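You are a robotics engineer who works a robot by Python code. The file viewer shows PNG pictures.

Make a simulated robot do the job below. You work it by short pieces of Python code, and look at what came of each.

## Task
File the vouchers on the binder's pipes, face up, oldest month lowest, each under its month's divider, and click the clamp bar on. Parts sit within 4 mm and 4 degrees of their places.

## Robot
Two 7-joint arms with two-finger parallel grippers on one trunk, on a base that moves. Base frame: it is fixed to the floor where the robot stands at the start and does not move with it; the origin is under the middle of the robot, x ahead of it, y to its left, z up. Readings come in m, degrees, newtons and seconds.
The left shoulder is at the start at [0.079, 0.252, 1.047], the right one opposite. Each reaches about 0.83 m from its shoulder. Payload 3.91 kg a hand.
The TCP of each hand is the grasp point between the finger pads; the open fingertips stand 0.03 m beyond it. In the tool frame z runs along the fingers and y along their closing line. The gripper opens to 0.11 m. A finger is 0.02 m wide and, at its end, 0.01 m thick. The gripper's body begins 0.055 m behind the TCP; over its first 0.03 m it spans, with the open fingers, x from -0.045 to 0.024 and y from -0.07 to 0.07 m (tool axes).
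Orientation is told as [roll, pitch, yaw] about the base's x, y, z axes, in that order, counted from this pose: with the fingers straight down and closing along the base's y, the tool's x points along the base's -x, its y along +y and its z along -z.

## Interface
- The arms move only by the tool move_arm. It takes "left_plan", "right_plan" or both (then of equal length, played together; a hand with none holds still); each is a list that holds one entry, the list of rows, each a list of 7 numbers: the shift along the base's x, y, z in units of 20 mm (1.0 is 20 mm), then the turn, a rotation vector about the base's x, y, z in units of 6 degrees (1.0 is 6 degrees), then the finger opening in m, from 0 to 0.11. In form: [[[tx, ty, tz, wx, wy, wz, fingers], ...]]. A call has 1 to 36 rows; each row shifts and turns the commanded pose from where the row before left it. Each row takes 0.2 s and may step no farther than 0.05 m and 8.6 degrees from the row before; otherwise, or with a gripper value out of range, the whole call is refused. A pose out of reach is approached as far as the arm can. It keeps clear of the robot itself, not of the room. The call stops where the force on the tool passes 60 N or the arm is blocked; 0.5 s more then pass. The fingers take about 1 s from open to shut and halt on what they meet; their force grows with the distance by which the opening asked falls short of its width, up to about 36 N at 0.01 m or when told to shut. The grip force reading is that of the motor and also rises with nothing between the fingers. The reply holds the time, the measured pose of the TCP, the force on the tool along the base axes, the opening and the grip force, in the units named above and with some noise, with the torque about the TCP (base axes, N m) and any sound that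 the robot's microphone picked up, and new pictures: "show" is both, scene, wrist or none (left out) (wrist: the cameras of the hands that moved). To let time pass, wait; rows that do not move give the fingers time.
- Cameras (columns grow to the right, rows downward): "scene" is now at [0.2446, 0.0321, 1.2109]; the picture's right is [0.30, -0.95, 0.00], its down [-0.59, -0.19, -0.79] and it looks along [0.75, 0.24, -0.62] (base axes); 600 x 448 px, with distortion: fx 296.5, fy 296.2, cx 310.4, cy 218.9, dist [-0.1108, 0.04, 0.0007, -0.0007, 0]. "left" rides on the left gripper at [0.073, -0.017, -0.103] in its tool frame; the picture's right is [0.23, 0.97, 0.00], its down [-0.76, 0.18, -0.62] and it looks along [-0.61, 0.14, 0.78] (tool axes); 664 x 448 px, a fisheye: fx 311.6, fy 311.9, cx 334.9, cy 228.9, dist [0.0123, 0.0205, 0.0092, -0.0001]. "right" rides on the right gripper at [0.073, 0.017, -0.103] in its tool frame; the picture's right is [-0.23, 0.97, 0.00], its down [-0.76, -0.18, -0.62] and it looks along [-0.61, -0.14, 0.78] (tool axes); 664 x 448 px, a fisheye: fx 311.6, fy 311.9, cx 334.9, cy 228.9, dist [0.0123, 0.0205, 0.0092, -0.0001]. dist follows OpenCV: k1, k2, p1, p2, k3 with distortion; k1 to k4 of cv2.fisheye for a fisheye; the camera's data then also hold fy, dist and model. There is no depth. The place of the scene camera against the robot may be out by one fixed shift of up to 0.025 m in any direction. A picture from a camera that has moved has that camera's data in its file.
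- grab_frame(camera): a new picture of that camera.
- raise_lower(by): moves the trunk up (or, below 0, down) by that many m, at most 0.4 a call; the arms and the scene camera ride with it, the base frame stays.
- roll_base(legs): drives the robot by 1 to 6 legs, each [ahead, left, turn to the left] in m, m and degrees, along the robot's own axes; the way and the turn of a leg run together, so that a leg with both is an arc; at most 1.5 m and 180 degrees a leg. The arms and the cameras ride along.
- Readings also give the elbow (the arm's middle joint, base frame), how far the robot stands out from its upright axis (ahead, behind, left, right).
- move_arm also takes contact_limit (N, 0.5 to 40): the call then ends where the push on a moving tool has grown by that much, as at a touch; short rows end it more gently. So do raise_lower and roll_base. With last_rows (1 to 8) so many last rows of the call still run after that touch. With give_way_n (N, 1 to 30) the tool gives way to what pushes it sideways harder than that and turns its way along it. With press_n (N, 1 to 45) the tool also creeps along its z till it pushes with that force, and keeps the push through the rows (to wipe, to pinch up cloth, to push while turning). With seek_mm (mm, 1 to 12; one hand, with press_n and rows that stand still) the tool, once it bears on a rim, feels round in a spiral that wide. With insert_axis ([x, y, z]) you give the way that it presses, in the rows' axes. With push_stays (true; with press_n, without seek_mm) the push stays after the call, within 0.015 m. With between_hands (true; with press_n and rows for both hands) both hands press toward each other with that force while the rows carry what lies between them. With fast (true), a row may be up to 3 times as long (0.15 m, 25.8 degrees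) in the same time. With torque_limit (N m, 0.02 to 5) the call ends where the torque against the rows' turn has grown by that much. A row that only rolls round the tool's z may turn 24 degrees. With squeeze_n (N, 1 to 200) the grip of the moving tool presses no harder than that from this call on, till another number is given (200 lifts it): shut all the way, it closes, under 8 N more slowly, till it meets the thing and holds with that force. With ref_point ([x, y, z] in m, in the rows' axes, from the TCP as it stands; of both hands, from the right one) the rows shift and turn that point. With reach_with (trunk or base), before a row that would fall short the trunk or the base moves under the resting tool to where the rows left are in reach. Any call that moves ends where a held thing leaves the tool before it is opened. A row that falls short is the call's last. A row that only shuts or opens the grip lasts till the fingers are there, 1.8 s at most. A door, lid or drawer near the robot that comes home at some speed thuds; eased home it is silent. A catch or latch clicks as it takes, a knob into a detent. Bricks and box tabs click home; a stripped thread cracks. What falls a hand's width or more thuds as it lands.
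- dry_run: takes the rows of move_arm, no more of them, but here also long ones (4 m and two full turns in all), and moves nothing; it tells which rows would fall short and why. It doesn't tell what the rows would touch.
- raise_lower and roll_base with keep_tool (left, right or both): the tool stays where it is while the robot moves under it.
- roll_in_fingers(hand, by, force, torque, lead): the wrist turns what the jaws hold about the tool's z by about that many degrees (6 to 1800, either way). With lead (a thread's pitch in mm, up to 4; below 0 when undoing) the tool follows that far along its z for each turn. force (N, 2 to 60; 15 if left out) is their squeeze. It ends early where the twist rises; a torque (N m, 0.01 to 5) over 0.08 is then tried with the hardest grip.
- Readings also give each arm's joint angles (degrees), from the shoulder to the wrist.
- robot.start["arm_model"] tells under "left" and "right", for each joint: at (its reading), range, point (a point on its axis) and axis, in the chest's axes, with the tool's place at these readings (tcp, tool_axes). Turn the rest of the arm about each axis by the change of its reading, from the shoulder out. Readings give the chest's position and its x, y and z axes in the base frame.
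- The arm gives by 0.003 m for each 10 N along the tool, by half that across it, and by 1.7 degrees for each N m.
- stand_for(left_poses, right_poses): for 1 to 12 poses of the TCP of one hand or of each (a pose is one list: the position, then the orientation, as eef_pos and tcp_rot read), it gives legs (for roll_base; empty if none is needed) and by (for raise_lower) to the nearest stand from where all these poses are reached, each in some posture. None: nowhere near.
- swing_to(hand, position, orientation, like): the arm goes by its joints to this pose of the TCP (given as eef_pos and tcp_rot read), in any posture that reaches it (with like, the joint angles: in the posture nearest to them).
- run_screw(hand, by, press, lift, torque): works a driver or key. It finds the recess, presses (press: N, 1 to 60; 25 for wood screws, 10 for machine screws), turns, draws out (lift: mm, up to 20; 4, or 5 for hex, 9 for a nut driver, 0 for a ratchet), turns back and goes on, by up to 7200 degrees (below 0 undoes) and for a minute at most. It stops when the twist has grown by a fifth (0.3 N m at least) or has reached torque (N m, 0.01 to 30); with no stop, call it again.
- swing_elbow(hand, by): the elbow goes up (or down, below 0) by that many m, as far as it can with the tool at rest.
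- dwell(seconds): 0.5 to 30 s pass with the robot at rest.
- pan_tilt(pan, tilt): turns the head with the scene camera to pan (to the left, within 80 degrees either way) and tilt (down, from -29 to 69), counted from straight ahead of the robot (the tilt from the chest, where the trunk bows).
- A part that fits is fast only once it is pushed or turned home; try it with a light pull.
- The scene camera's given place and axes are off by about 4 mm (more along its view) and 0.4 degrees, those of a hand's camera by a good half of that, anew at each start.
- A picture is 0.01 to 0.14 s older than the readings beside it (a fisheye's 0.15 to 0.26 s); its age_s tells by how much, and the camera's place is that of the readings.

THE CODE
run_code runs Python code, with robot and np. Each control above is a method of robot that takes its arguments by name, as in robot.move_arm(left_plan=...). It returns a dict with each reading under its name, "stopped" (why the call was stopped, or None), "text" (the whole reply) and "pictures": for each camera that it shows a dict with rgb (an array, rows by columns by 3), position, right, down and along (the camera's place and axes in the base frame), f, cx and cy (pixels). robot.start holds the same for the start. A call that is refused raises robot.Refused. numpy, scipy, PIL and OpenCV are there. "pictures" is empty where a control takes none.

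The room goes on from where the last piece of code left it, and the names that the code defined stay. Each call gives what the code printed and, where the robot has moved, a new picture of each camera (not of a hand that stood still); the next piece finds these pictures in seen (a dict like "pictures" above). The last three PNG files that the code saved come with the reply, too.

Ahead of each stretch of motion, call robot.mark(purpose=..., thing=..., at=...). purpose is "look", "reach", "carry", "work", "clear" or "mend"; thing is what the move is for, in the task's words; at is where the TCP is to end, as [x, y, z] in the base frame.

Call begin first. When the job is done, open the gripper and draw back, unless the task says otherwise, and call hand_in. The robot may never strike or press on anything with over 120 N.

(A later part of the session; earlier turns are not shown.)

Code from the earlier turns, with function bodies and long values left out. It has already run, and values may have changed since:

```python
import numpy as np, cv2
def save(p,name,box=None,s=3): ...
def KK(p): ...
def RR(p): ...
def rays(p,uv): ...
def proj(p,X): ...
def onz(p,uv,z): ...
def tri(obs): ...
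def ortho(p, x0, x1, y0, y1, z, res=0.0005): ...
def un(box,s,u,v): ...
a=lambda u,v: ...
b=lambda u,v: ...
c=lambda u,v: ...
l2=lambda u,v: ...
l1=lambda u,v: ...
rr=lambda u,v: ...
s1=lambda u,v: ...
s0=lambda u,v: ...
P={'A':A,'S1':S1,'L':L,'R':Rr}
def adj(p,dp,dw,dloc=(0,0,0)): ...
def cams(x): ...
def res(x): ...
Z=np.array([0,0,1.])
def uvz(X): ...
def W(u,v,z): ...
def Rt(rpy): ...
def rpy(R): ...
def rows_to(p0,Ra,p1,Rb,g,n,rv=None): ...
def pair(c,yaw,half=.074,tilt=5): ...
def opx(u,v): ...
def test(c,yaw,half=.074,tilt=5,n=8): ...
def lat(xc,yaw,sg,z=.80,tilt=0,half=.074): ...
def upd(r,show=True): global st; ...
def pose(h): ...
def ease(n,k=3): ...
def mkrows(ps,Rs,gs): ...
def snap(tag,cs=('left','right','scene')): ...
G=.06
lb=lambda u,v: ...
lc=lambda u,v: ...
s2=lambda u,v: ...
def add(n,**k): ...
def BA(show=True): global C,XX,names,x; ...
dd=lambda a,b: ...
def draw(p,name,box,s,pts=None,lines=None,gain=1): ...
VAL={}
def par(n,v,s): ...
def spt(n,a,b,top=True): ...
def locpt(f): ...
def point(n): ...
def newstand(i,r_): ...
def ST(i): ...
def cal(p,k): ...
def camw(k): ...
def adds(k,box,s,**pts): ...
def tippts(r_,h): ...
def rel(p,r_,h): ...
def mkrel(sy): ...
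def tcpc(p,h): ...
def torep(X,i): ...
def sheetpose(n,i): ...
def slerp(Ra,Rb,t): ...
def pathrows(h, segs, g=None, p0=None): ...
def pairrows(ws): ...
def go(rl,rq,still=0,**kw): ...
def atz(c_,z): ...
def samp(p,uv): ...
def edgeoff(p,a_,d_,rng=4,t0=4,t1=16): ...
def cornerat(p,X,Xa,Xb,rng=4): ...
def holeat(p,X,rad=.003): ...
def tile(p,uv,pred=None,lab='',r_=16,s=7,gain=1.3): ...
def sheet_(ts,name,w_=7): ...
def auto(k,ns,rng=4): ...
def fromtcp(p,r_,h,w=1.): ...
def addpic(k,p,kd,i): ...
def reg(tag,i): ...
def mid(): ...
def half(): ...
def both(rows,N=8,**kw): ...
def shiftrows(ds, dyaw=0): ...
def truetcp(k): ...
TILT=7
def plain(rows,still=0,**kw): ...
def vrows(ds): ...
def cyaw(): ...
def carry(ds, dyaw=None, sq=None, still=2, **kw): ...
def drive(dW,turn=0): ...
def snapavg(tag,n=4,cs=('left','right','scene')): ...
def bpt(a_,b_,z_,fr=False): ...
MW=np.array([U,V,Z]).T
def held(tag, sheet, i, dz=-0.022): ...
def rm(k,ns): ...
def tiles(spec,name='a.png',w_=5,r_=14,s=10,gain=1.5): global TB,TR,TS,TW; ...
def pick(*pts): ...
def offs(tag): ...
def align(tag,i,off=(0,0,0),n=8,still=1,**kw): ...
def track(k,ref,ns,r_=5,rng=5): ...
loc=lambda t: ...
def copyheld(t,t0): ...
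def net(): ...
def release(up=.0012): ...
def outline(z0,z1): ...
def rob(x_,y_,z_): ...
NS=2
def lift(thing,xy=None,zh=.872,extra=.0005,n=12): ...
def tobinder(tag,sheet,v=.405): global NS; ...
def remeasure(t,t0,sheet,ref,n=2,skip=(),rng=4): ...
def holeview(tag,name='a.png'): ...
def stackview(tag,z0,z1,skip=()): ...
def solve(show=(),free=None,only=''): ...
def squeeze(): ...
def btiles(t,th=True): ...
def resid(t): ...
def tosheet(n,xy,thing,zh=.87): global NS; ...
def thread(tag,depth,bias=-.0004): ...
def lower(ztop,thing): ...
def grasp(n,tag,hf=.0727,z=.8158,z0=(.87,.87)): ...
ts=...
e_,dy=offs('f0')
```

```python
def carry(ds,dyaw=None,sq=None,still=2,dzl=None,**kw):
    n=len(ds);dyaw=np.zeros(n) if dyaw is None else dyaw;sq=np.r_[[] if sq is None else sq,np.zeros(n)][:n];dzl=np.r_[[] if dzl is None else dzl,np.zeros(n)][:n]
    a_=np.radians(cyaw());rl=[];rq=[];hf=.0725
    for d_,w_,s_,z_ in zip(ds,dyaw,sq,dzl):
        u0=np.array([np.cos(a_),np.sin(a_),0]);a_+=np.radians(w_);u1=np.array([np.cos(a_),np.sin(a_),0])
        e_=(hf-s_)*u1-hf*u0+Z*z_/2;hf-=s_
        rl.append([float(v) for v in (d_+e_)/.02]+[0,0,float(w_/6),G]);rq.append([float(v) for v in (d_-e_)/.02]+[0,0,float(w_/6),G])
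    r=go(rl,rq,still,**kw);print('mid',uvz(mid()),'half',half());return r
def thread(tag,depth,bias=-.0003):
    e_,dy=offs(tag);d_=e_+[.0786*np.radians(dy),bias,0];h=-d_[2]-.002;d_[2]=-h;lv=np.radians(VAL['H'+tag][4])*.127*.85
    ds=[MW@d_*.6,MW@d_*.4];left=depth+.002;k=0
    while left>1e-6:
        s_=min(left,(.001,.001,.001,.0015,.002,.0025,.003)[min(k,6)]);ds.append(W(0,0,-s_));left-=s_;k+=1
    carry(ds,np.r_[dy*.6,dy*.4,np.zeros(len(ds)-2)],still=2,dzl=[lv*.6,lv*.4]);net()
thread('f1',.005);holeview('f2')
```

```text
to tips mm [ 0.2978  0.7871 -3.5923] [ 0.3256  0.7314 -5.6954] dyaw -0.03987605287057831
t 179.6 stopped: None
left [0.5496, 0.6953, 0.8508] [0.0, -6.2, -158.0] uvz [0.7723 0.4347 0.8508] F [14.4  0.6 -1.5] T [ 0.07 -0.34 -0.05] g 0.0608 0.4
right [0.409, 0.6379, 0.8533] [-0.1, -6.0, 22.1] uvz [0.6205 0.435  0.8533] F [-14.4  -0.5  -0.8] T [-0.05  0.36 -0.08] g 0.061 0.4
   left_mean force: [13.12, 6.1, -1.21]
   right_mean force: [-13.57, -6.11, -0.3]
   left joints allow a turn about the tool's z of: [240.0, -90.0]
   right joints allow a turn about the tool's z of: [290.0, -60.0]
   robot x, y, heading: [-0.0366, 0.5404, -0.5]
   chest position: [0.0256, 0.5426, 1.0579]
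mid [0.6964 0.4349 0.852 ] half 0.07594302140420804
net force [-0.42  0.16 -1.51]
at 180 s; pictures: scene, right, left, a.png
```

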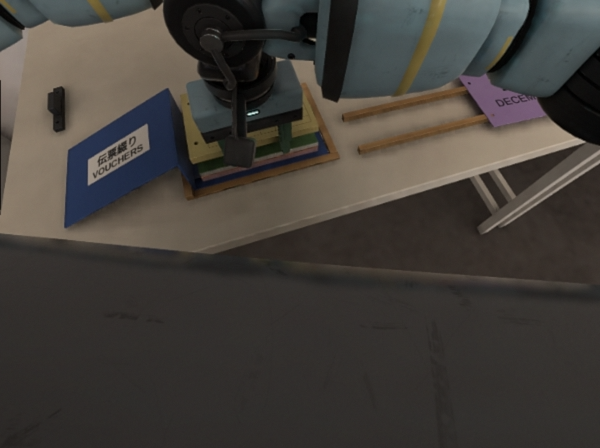

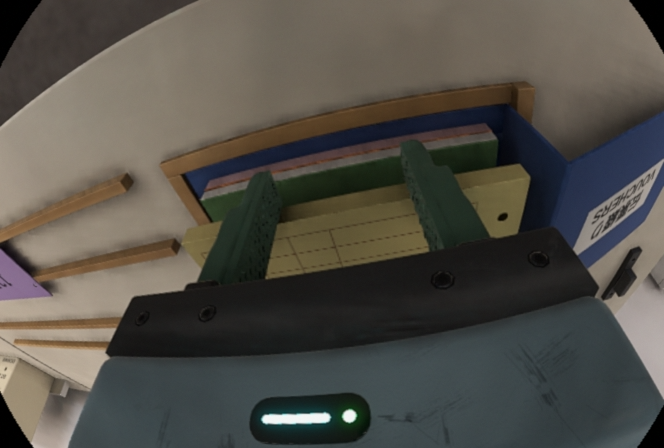

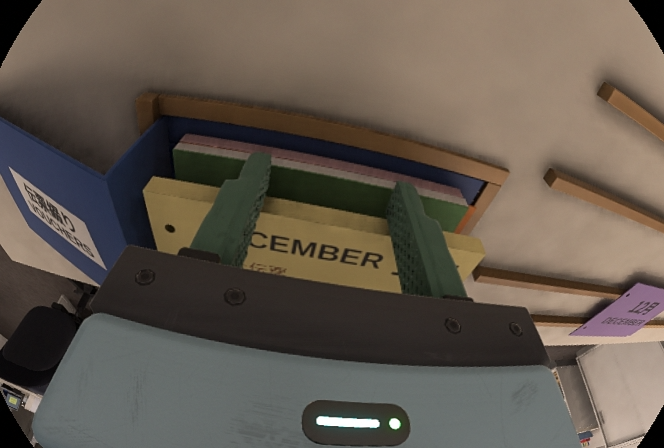

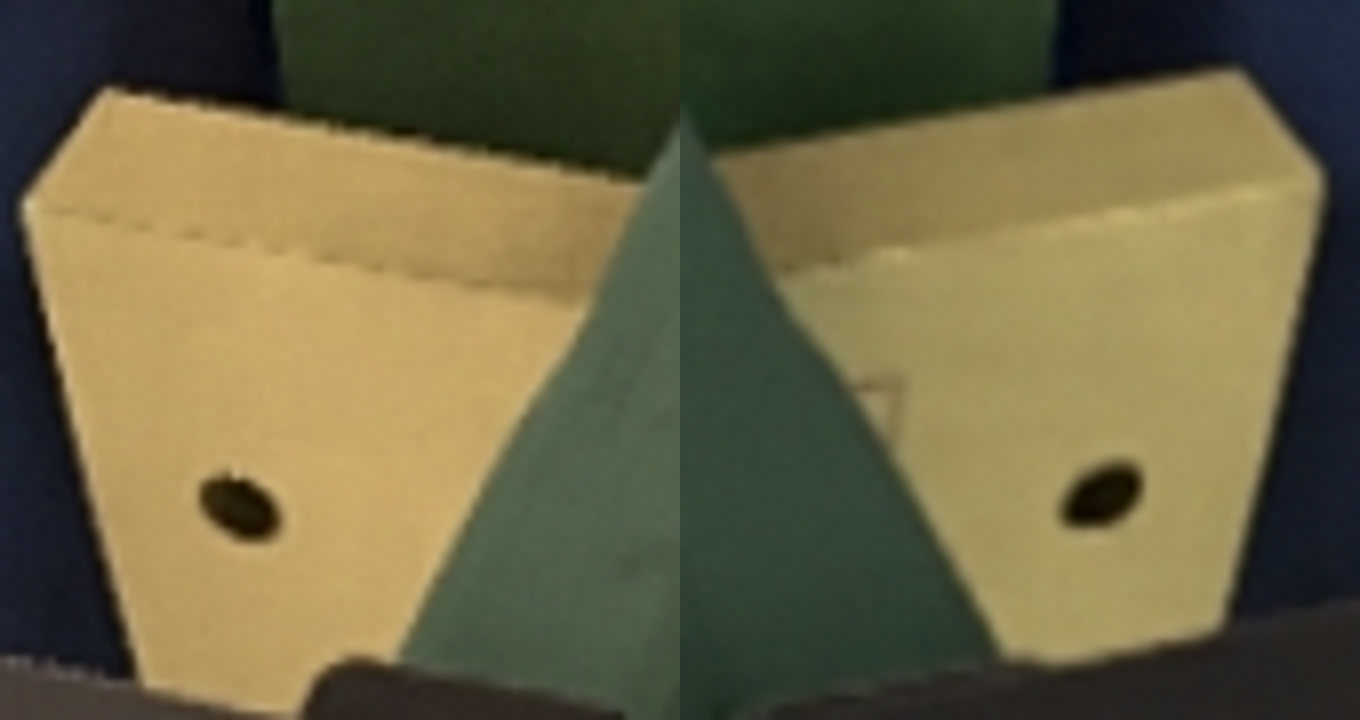

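```python
lower(.8024,"December vouchers");stackview('f3',.8024,.8141,skip=('nov','yellow'))
```

```text
t 181.2 stopped: None
left [0.551, 0.6967, 0.8329] [0.0, -6.1, -157.7] uvz [0.7742 0.4355 0.8329] F [14.   0.5 -1. ] T [ 0.09 -0.33 -0.03] g 0.0608 0.4
right [0.4105, 0.6391, 0.8345] [-0.1, -5.9, 22.2] uvz [0.6223 0.4355 0.8345] F [-15.3  -0.2  -1.3] T [-0.05  0.38 -0.01] g 0.061 0.3
   left joints allow a turn about the tool's z of: [240.0, -100.0]
   right joints allow a turn about the tool's z of: [290.0, -60.0]
   robot x, y, heading: [-0.0366, 0.5404, -0.5]
   chest position: [0.0256, 0.5426, 1.0579]
mid [0.6982 0.4355 0.8337] half 0.07592853547909378
net force [-1.28  0.31 -2.3 ]
t 183.2 stopped: None
left [0.5552, 0.6968, 0.8314] [0.2, -7.1, -158.1] uvz [0.7781 0.434  0.8314] F [-0.4 -0.4 -0.4] T [ 0.01 -0.    0.  ] g 0.0608 0.1
right [0.4053, 0.6356, 0.8356] [0.1, -7.2, 22.0] uvz [0.6162 0.4343 0.8356] F [ 0.8  0.1 -0.1] T [-0.03 -0.01 -0.03] g 0.061 0.1
   left joints allow a turn about the tool's z of: [240.0, -100.0]
   right joints allow a turn about the tool's z of: [290.0, -60.0]
   robot x, y, heading: [-0.0366, 0.5404, -0.5]
   chest position: [0.0255, 0.5426, 1.0579]
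mid [0.6971 0.4341 0.8335] half 0.08098316183009897
cost 283.2854712269614 1092
L2 0.28 {'oNR': [-0.9, 0.1]}
Lb0 0.31 {'frameFR': [-0.2, 0.9]}
Sf0 0.39 {'frameNL': [-0.6, -1.0]}
at 183 s; pictures: scene, right, left, a.png
```

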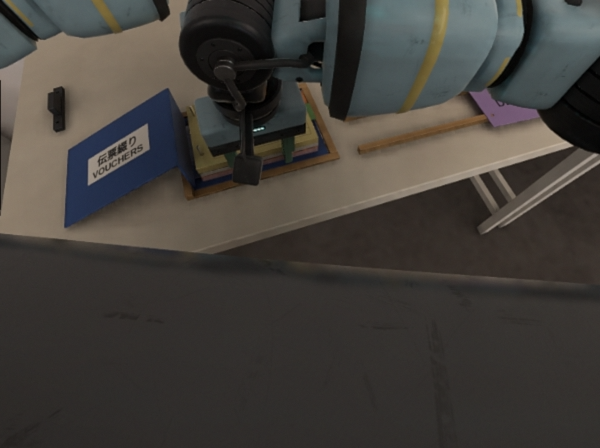

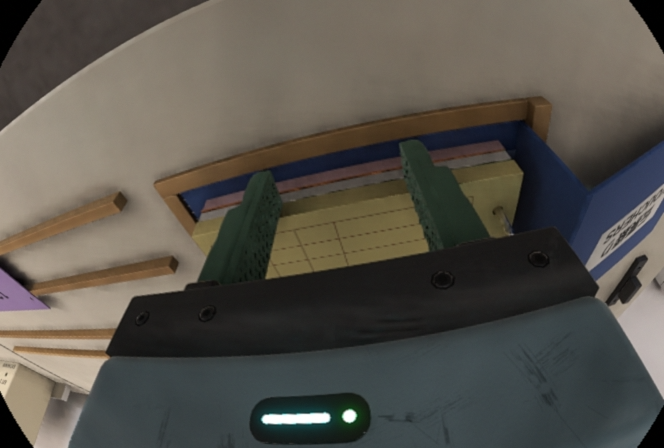

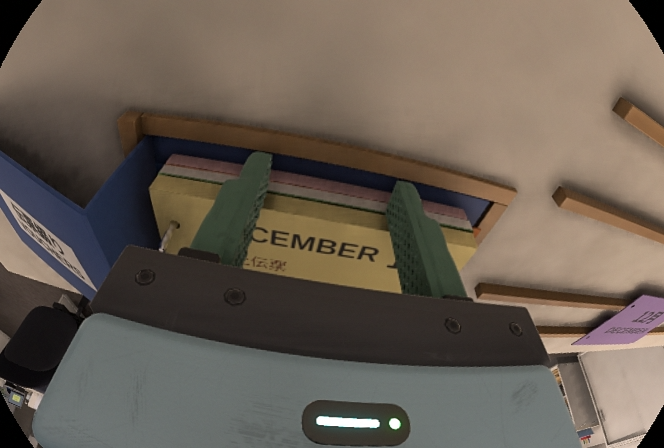

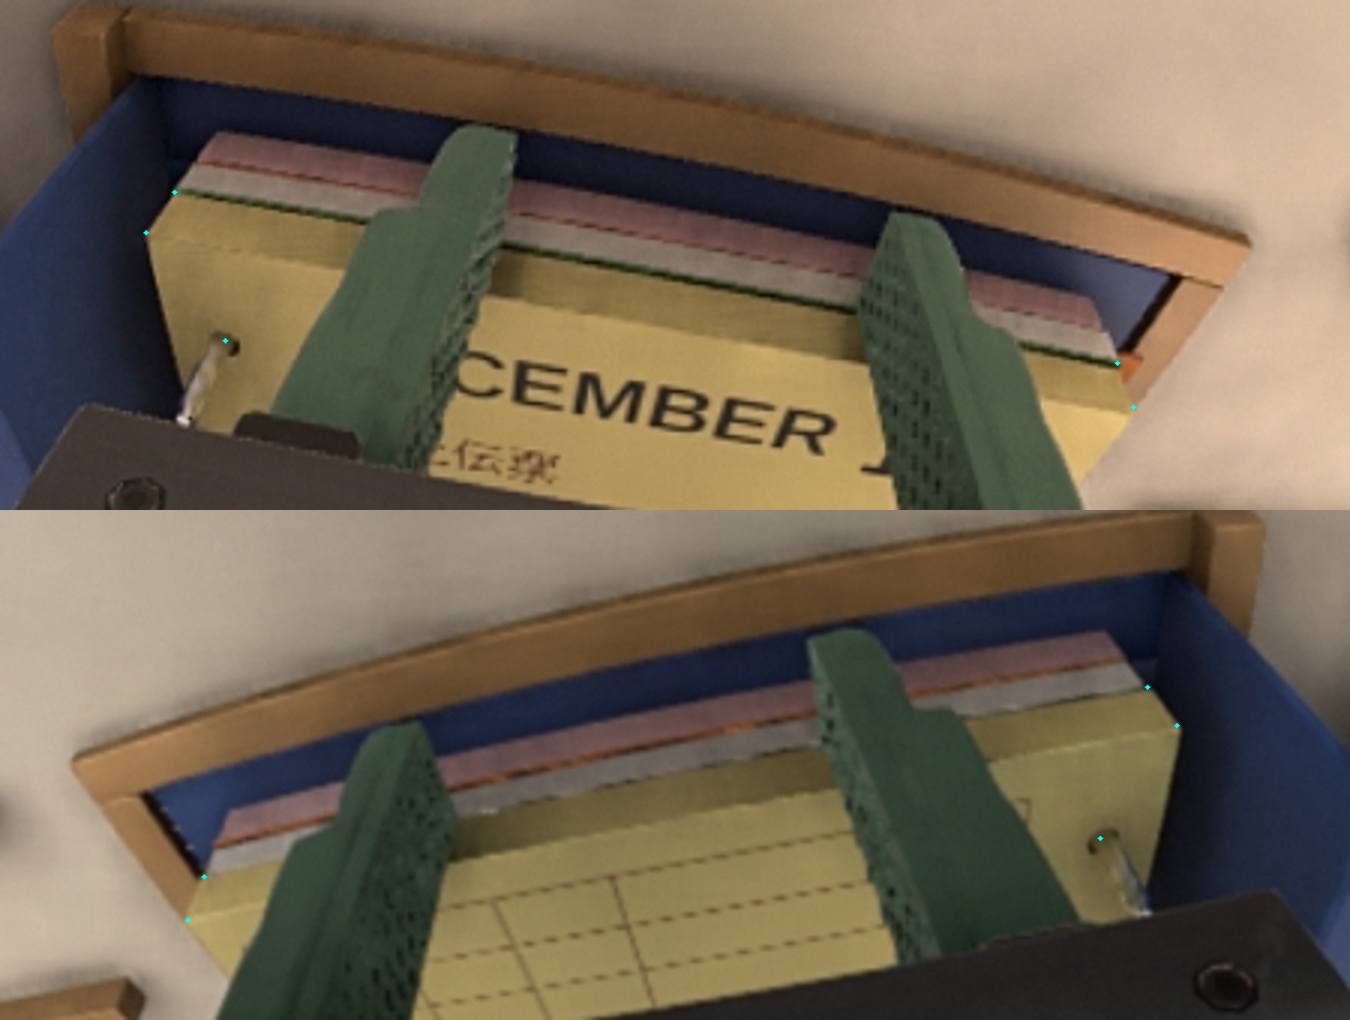

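```python
tosheet('p',(.52,.10),"December divider",zh=.873)
o=snapavg('q0',2);reg('q0',NS)
tiles([('Lq0','pFL pFR ph1'),('Rq0','pNL pNR ph0')],w_=3,r_=20,s=7,gain=1.2)
```

```text
t 185.1 stopped: None
left [0.567, 0.6654, 0.8747] [-0.4, -7.0, -159.5] uvz [0.7771 0.4005 0.8747] F [ 0.1 -0.1 -0.2] T [ 0.04 -0.01 -0.02] g 0.0608 0.0
right [0.4004, 0.6048, 0.8739] [-0.1, -6.8, 20.4] uvz [0.5999 0.4076 0.8739] F [-0.7  0.5 -0.1] T [-0.02 -0.02 -0.01] g 0.061 0.1
   left joints allow a turn about the tool's z of: [240.0, -100.0]
   right joints allow a turn about the tool's z of: [280.0, -60.0]
   robot x, y, heading: [-0.0366, 0.5404, -0.5]
   chest position: [0.0255, 0.5425, 1.0579]
leg [0.13517768896116836, -0.42930243156906667, 0]
t 189.3 stopped: None
left [0.6948, 0.238, 0.8745] [-0.5, -6.9, -158.9] uvz [ 0.7331 -0.0434  0.8745] F [0.  0.3 0.8] T [-0.   -0.03  0.  ] g 0.0608 0.1
right [0.5291, 0.1753, 0.8729] [0.0, -6.8, 20.9] uvz [ 0.556  -0.0386  0.8729] F [-0.6 -0.7 -0.5] T [0.03 0.03 0.  ] g 0.061 0.1
   robot x, y, heading: [0.0955, 0.1087, -0.2]
   chest position: [0.1551, 0.1088, 1.0584]
mid [ 0.6446 -0.041   0.8737]
at 189 s; pictures: scene, right, left, a.png
```

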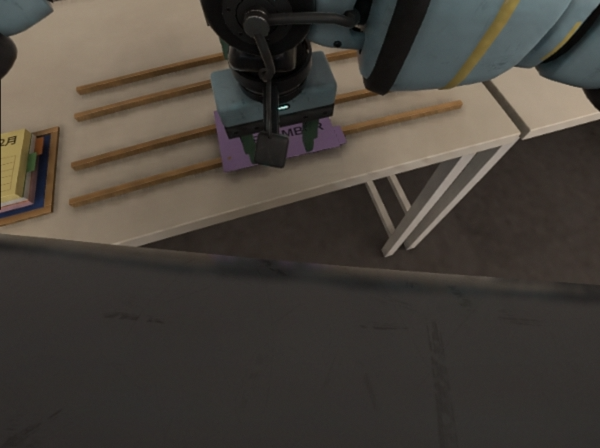

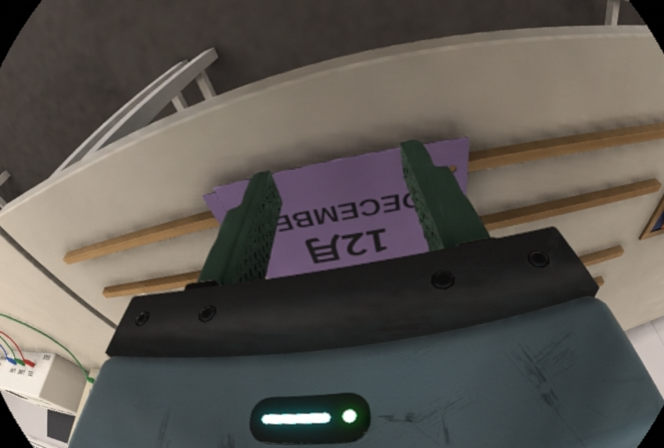

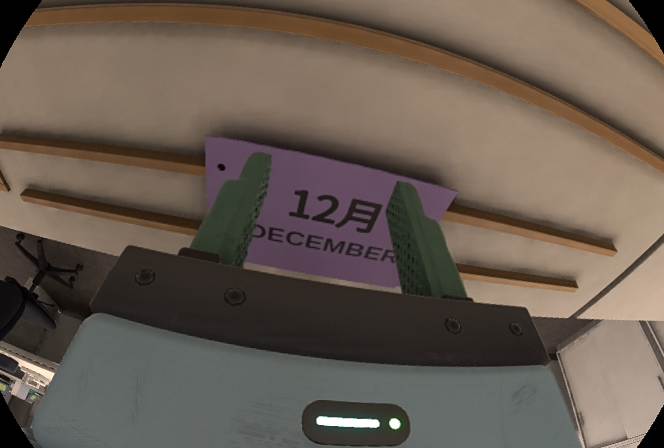

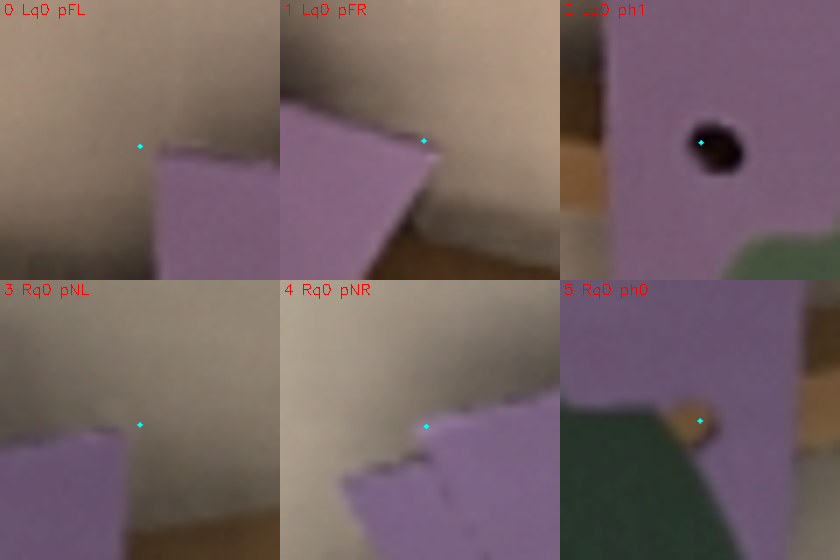

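```python
pick((156,150),(443,151),(716,149),(128,428),(414,422))
solve(show=['st%d'%NS],free=loc('q0')+['st%d'%NS])
grasp('p','q0',.0726,z0=(.8746,.8735))
if 6<squeeze()<20: lift("December divider",None,zh=.872,extra=float(np.clip((12.5-squeeze())/4500,-.0008,.0015)),n=10)
```

```text
cost 281.93140436466325 1102
st11 [-0.0002 -0.0004  0.0038] +- [0.0008 0.0012 0.0018]
L2 0.28 {'oNR': [-0.9, 0.1]}
Lb0 0.31 {'frameFR': [-0.2, 0.9]}
Sf0 0.39 {'frameNL': [-0.6, -1.0]}
t 192.1 stopped: None
left [0.6863, 0.229, 0.8146] [0.0, -6.6, -159.6] uvz [ 0.7219 -0.0485  0.8146] F [ 8.2 -0.6  0.1] T [ 0.03 -0.21  0.02] g 0.0608 0.2
right [0.5444, 0.1769, 0.8143] [-0.1, -6.2, 20.5] uvz [ 0.5708 -0.0429  0.8143] F [-8.3  0.8 -0.4] T [ 0.04  0.19 -0.01] g 0.061 0.5
   left_mean force: [7.61, 2.92, -0.14]
   right_mean force: [-7.52, -2.72, -0.03]
   left joints allow a turn about the tool's z of: [240.0, -100.0]
   right joints allow a turn about the tool's z of: [290.0, -60.0]
   robot x, y, heading: [0.0955, 0.1089, -0.2]
   chest position: [0.1539, 0.1092, 1.057]
[ 0.6463 -0.0457  0.8145] 0.0755812642127664 squeeze 8.073513795120437
net force [ 0.16  0.15 -0.17]
t 194.6 stopped: None
left [0.6855, 0.2319, 0.8741] [0.1, -6.4, -157.5] uvz [ 0.7222 -0.0456  0.8741] F [12.7 -0.2 -1.2] T [ 0.02 -0.24  0.  ] g 0.0608 0.1
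right [0.5441, 0.1752, 0.8721] [-0.3, -5.9, 22.4] uvz [ 0.5699 -0.0444  0.8721] F [-12.1   0.4  -1.1] T [-0.03  0.3  -0.03] g 0.061 0.0
   left_mean force: [10.86, 4.3, 0.09]
   right_mean force: [-11.06, -4.09, -0.19]
   left joints allow a turn about the tool's z of: [240.0, -90.0]
   right joints allow a turn about the tool's z of: [290.0, -60.0]
   robot x, y, heading: [0.0955, 0.1089, -0.2]
   chest position: [0.154, 0.1092, 1.057]
mid [ 0.6461 -0.045   0.8731] half 0.07617881923474529
net force [-0.11  0.27 -0.1 ]
at 195 s; pictures: scene, right, left
```

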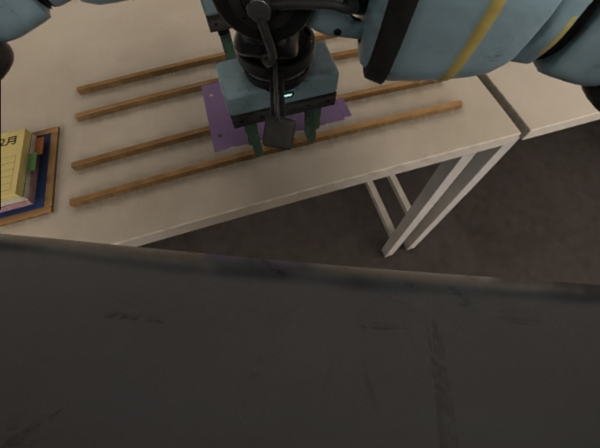

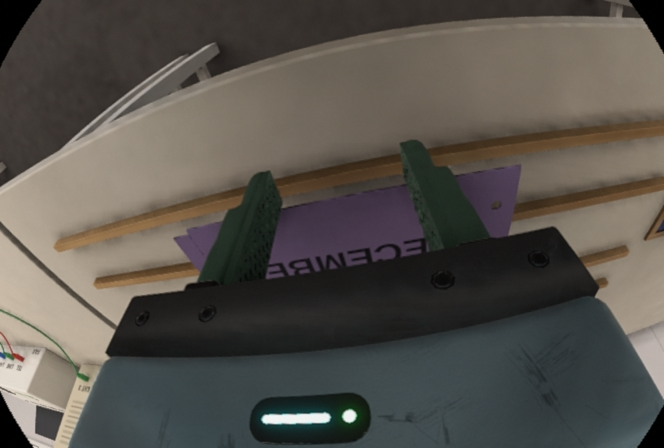

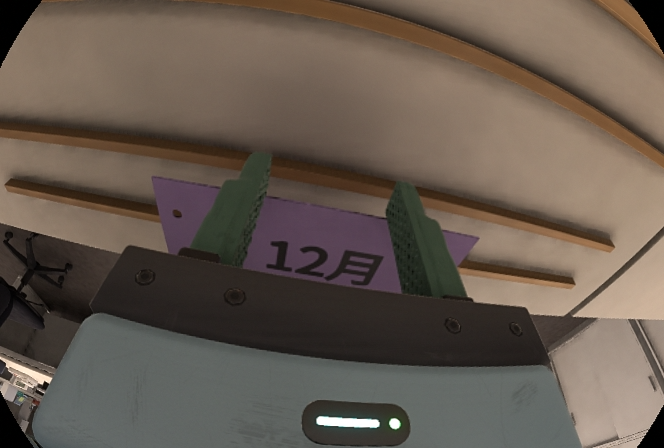

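```python
tobinder('i0','p',v=.403);btiles('i0',False)
```

```text
leg [-0.12436312141520507, 0.4333589915666933, 0]
t 199.1 stopped: None
left [0.5635, 0.6718, 0.8728] [0.1, -6.4, -157.4] uvz [0.7763 0.4077 0.8728] F [13.  -0.4  0.4] T [ 0.03 -0.28  0.03] g 0.0608 0.2
right [0.4225, 0.6129, 0.8715] [-0.3, -5.8, 22.6] uvz [0.6235 0.4067 0.8715] F [-12.9   0.2  -1.1] T [-0.06  0.33 -0.05] g 0.061 0.0
   robot x, y, heading: [-0.0305, 0.5464, -0.2]
   chest position: [0.0328, 0.5469, 1.057]
mid [0.6999 0.4072 0.8721]
at 199 s; pictures: scene, right, left, a.png
```

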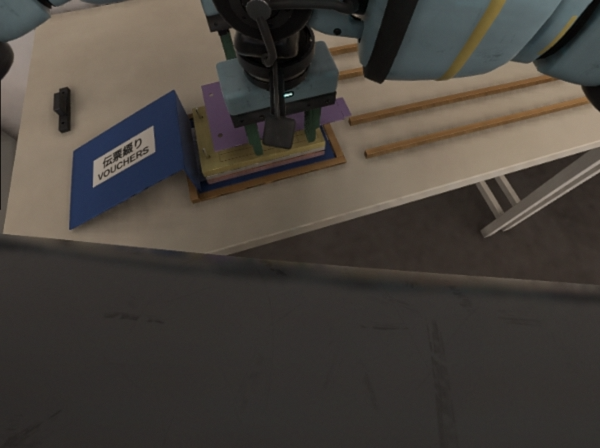

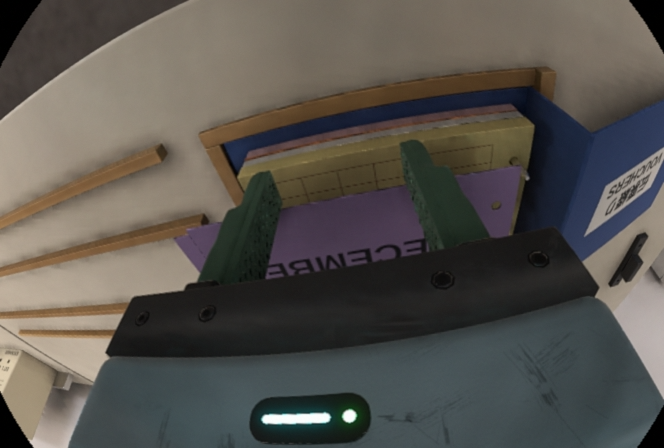

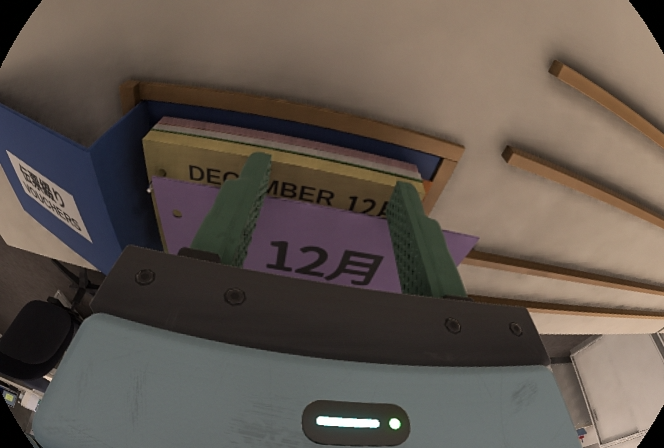

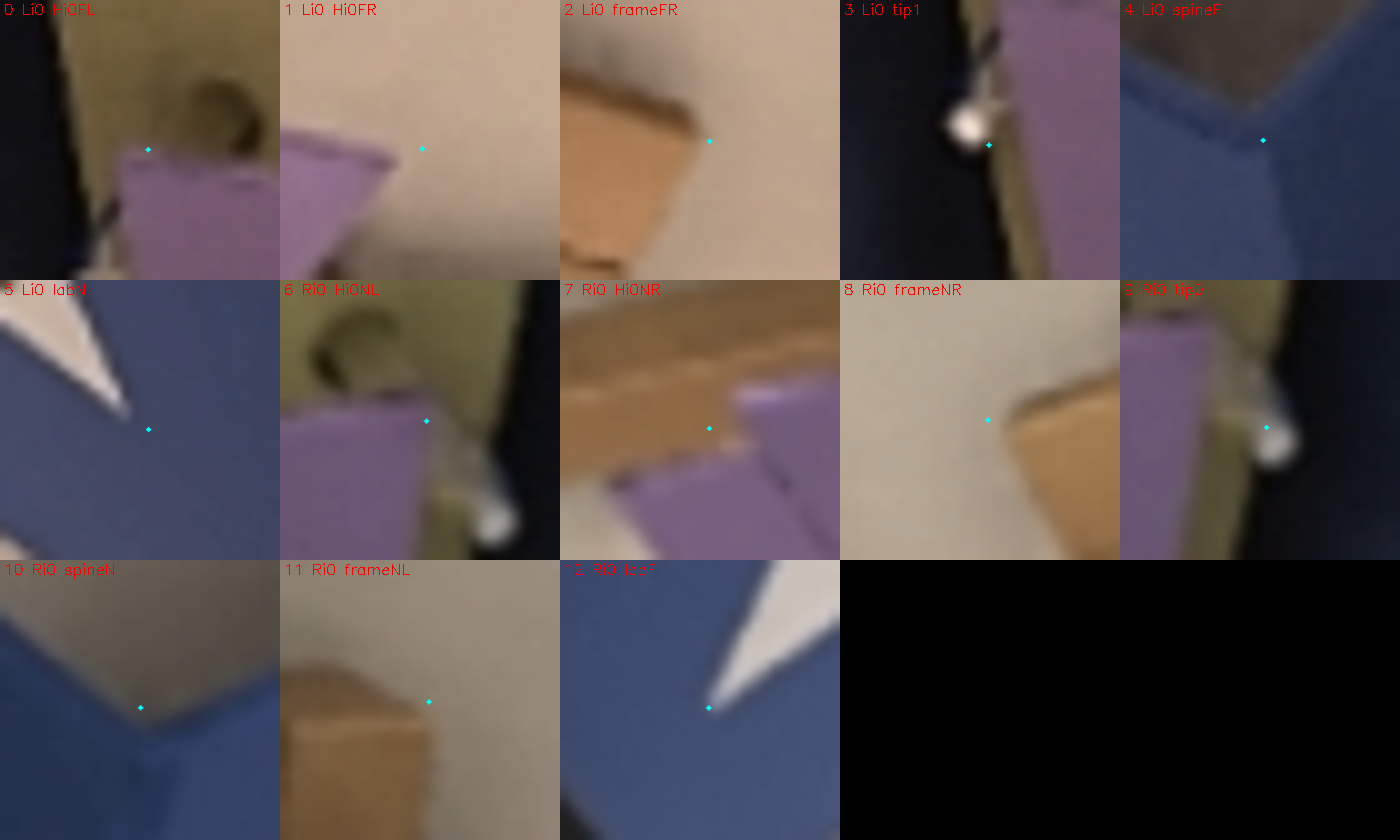

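```python
pick((114,158),(402,165),(702,134),(971,124),(1250,117),(133,420),(435,400),(728,400),(1001,421),(1275,440),(148,727),(436,719),(704,718))
solve(free=loc('i0')+['st%d'%NS])
ts=auto('Li0','Hi0h1',5)+auto('Ri0','Hi0h0')+auto('Si0','Hi0h0 Hi0h1')+track('Si0','Sc0','labN labF frameNR frameNL',3,4)
sheet_(ts,'b.png')
solve(show=['Hi0','st%d'%NS],free=loc('i0')+['st%d'%NS]);e_,dy=offs('i0');resid('i0')
if abs(dy)<1.5 and abs(e_[0])<.008 and .02<e_[1]<.05:
    align('i0',NS,(0,0,.0042),n=8,still=3)
    remeasure('i1','i0','p','b3',skip=('nov','yellow'))
```

```text
cost 284.38457469561445 1128
L2 0.28 {'oNR': [-0.9, 0.1]}
Lb0 0.31 {'frameFR': [-0.2, 0.9]}
Sf0 0.39 {'frameNL': [-0.6, -1.0]}
cost 290.25528611209467 1144
Hi0 [ 0.6983  0.4864  0.8491  0.0128 -1.1276  0.3669] +- [0.0002 0.0001 0.0002 0.0919 0.1799 0.0823]
st12 [-0.     -0.0028  0.0032] +- [0.0006 0.0008 0.0011]
L2 0.28 {'oNR': [-0.9, 0.1]}
Lb0 0.31 {'frameFR': [-0.2, 0.9]}
Sf0 0.39 {'frameNL': [-0.6, -1.0]}
to tips mm [ -2.6635  27.2285 -14.7624] [ -2.6465  26.8264 -16.3294] dyaw -0.28796041067361056
{'frameFR': [0.0, -0.2], 'tip1': [0.2, 0.3], 'spineF': [-0.3, 0.1], 'labN': [-0.1, -0.5], 'Hi0FL': [-0.0, 0.2], 'Hi0FR': [0.0, -0.0], 'Hi0h1': [0.2, -0.2], 'frameNR': [-0.0, -0.0], 'labF': [0.3, -0.0], 'tip0': [-0.2, 0.0], 'spineN': [-0.2, -0.1], 'frameNL': [0.1, 0.0], 'Hi0NL': [0.1, 0.0], 'Hi0NR': [0.0, 0.1], 'Hi0h0': [-0.0, -0.0]}
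to tips mm [ -2.6635  27.2285 -14.7624] [ -2.6465  26.8264 -16.3294] dyaw -0.28796041067361056
t 201.3 stopped: None
left [0.5502, 0.6961, 0.8624] [0.1, -6.4, -157.4] uvz [0.7732 0.4353 0.8624] F [13.1 -0.6  1. ] T [ 0.04 -0.28  0.05] g 0.0608 0.0
right [0.4094, 0.6367, 0.8605] [0.0, -6.2, 22.5] uvz [0.6204 0.4337 0.8605] F [-12.5   1.4   0.5] T [-0.04  0.3   0.09] g 0.061 0.1
   left_mean force: [11.9, 3.9, 0.15]
   right_mean force: [-11.94, -3.92, -0.32]
   left joints allow a turn about the tool's z of: [240.0, -90.0]
   right joints allow a turn about the tool's z of: [290.0, -60.0]
   robot x, y, heading: [-0.0305, 0.5466, -0.2]
   chest position: [0.0326, 0.5473, 1.057]
mid [0.6968 0.4345 0.8615] half 0.07641434747480347
hole shift px [ 0.0407 -0.3687]
hole shift px [ 0.1505 -0.6182]
cost 298.21434270246783 1170
Hi1 [ 0.6941  0.5128  0.8381  0.1386 -1.1811  0.2343] +- [0.0002 0.0002 0.0002 0.0952 0.1937 0.0797]
L2 0.28 {'oNR': [-0.9, 0.1]}
Lb0 0.31 {'frameFR': [-0.2, 0.9]}
Sf0 0.39 {'frameNL': [-0.6, -1.0]}
to tips mm [ 1.5457  0.6789 -3.6657] [ 1.5633  0.4629 -5.3075] dyaw -0.15470290780386206
at 201 s; pictures: scene, right, left, b.png, a.png
```

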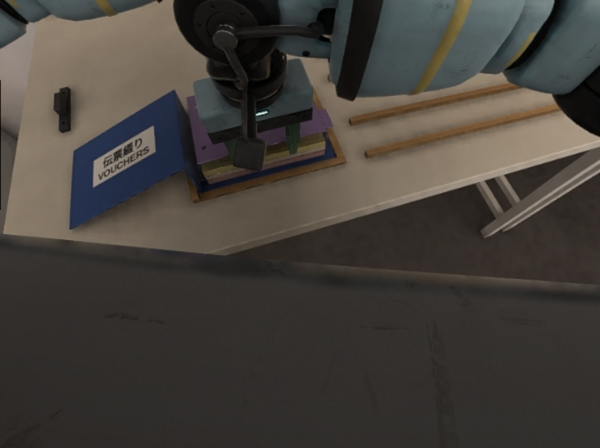

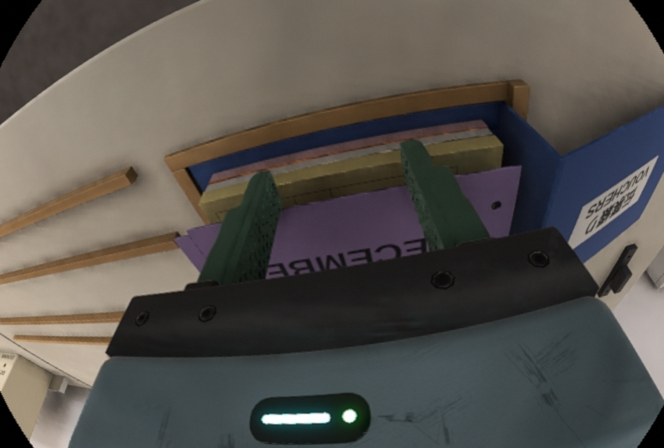

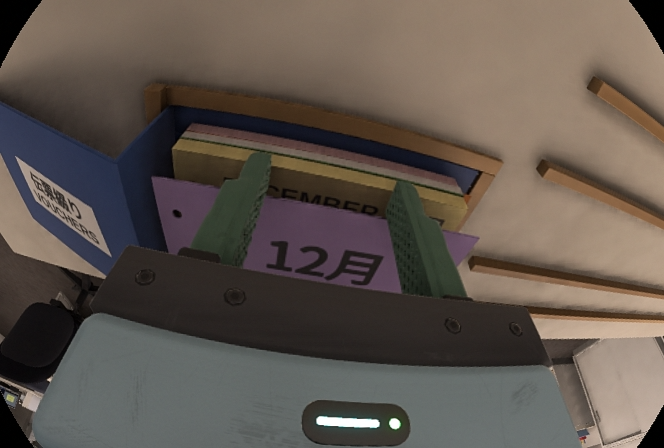

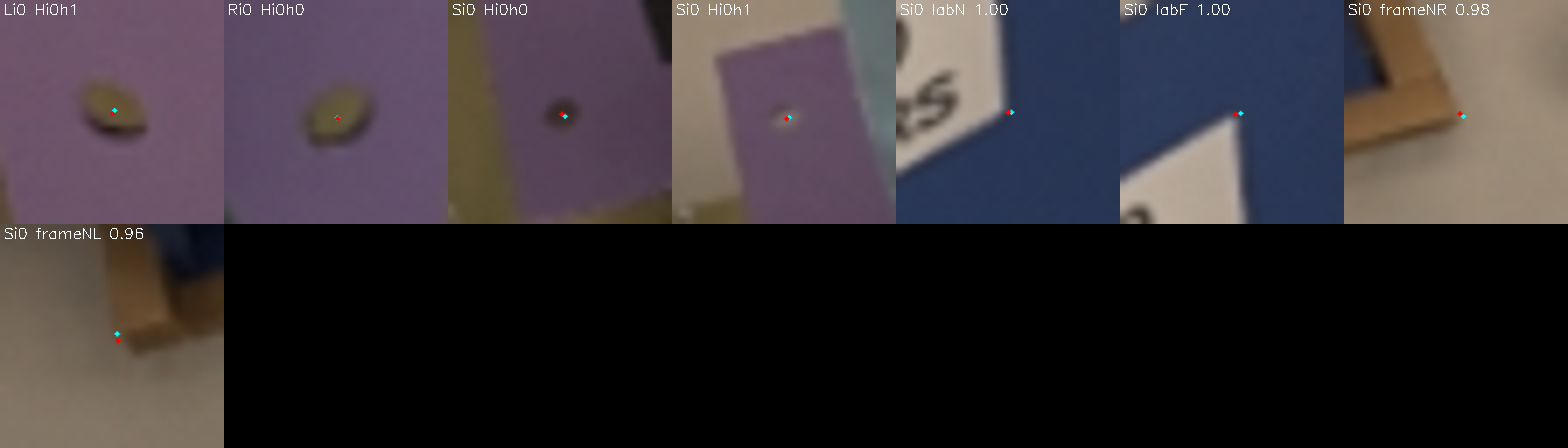

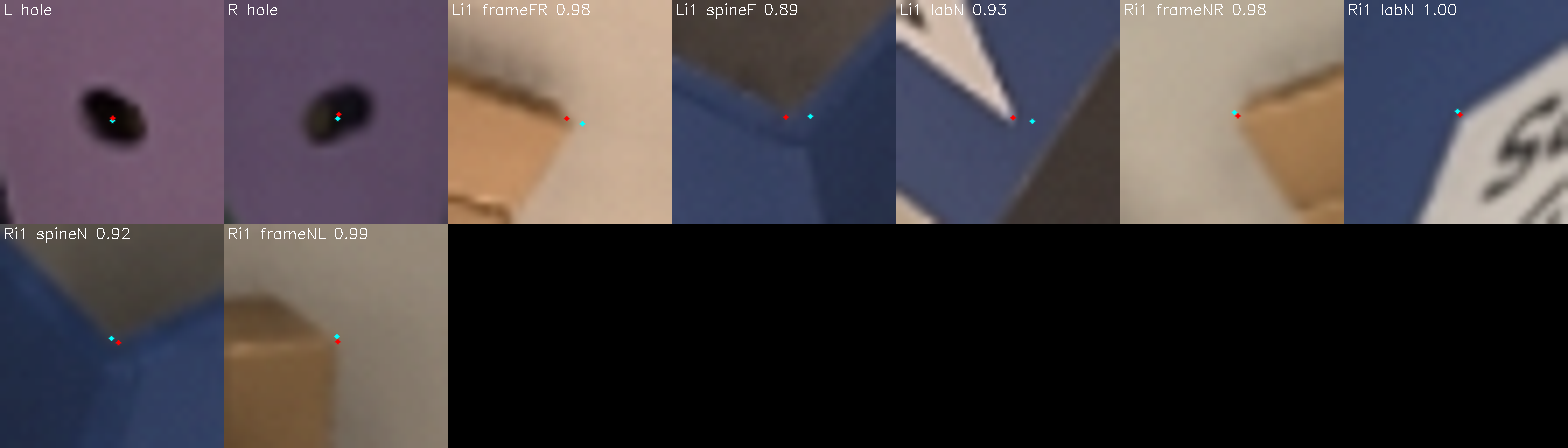

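```python
thread('i1',.001,bias=-.0002);holeview('i2')
```

```text
to tips mm [ 1.5457  0.6789 -3.6657] [ 1.5633  0.4629 -5.3075] dyaw -0.15470290780386206
t 202.8 stopped: None
left [0.5499, 0.6964, 0.8558] [0.2, -6.0, -157.8] uvz [0.773  0.4357 0.8558] F [12.5  0.4 -0.4] T [-0.02 -0.28 -0.08] g 0.0608 0.4
right [0.409, 0.6385, 0.856] [-0.1, -6.2, 22.2] uvz [0.6207 0.4355 0.856 ] F [-13.1  -1.2  -1. ] T [ 0.02  0.29 -0.06] g 0.061 0.1
   left_mean force: [11.13, 5.69, -0.08]
   right_mean force: [-11.51, -5.23, -0.28]
   left joints allow a turn about the tool's z of: [240.0, -90.0]
   right joints allow a turn about the tool's z of: [290.0, -60.0]
   robot x, y, heading: [-0.0305, 0.5466, -0.2]
   chest position: [0.0326, 0.5473, 1.057]
mid [0.6969 0.4356 0.8559] half 0.0761663639673052
net force [-0.18  0.57 -0.36]
at 203 s; pictures: scene, right, left, a.png
```

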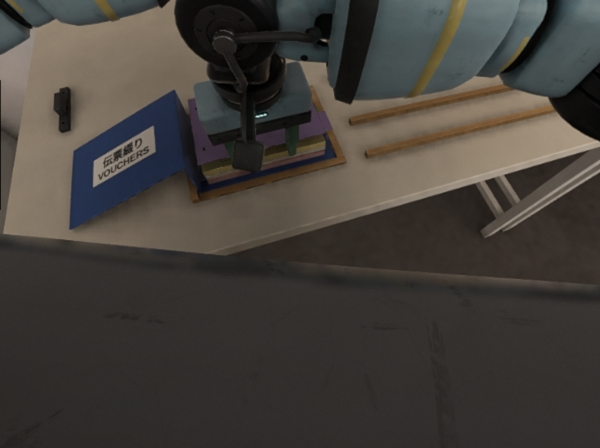

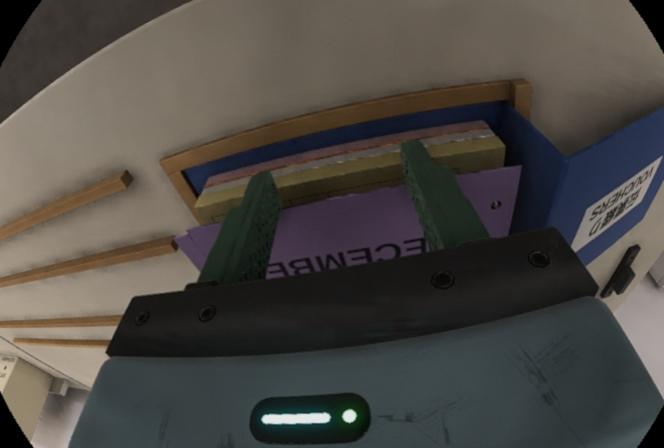

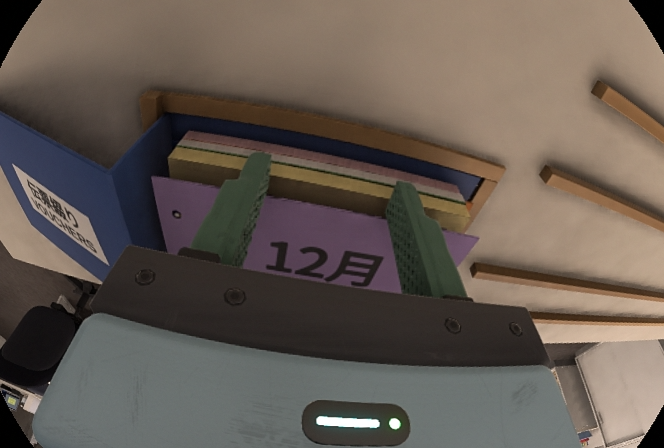

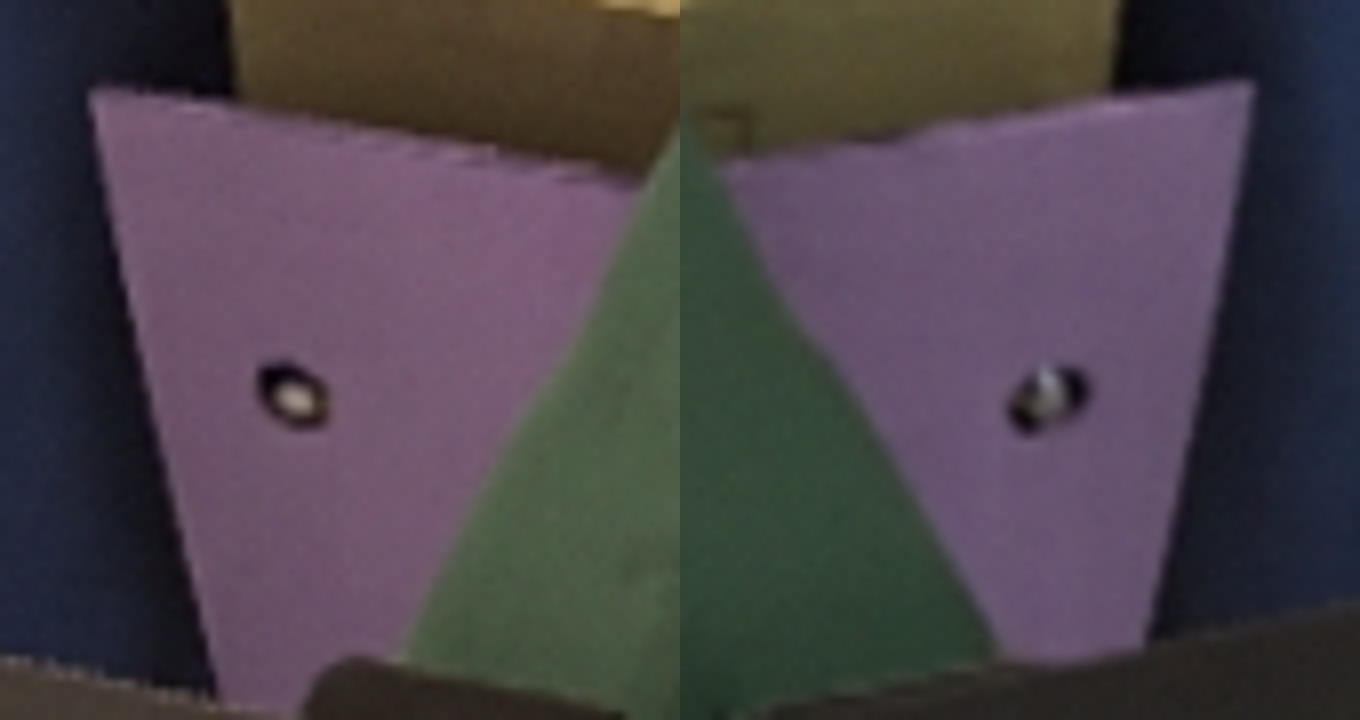

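```python
lower(.8141,"December divider");stackview('i3',.8141,.815,skip=('nov','yellow'))
ims=[]
for k,uv in (('L',(580,301)),('Rb0',(640,245)),('Rb1',(630,265)),('Rf3',(627,280)),('Sb0',(60,115)),('Si0',(62,110))):
    ims.append(draw(P[k],None,(uv[0]-25,uv[1]-35,uv[0]+25,uv[1]+35),10,gain=2.2))
sheet_(ims,'b.png',3)
```

```text
t 203.9 stopped: None
left [0.5511, 0.6954, 0.8455] [0.1, -5.9, -157.6] uvz [0.7738 0.4343 0.8455] F [10.9  0.3 -0.6] T [-0.07 -0.24  0.01] g 0.0608 0.3
right [0.4098, 0.6397, 0.845] [-0.1, -6.2, 22.4] uvz [0.6219 0.4364 0.845 ] F [-12.6   0.3   0. ] T [ 0.04  0.28 -0.01] g 0.061 0.1
   left joints allow a turn about the tool's z of: [240.0, -90.0]
   right joints allow a turn about the tool's z of: [290.0, -60.0]
   robot x, y, heading: [-0.0305, 0.5466, -0.2]
   chest position: [0.0325, 0.5473, 1.057]
mid [0.6978 0.4353 0.8453] half 0.0759414741758415
net force [-1.7   0.59 -0.6 ]
t 206.0 stopped: None
left [0.5553, 0.6967, 0.8442] [0.0, -6.9, -158.0] uvz [0.7781 0.4339 0.8442] F [-0.8  0.2 -0.3] T [0.   0.03 0.04] g 0.0608 0.1
right [0.4049, 0.6363, 0.8451] [-0.2, -7.1, 22.1] uvz [0.6161 0.4351 0.8451] F [-0.2  0.6  0.2] T [-0.02  0.01  0.01] g 0.061 0.0
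   left joints allow a turn about the tool's z of: [240.0, -100.0]
   right joints allow a turn about the tool's z of: [290.0, -60.0]
   robot x, y, heading: [-0.0305, 0.5466, -0.2]
   chest position: [0.0325, 0.5473, 1.057]
mid [0.6971 0.4345 0.8446] half 0.08103877158496421
cost 298.2657063990182 1180
L2 0.28 {'oNR': [-0.9, 0.1]}
Lb0 0.31 {'frameFR': [-0.2, 0.9]}
Sf0 0.39 {'frameNL': [-0.6, -1.0]}
at 206 s; pictures: scene, right, left, a.png, b.png
```

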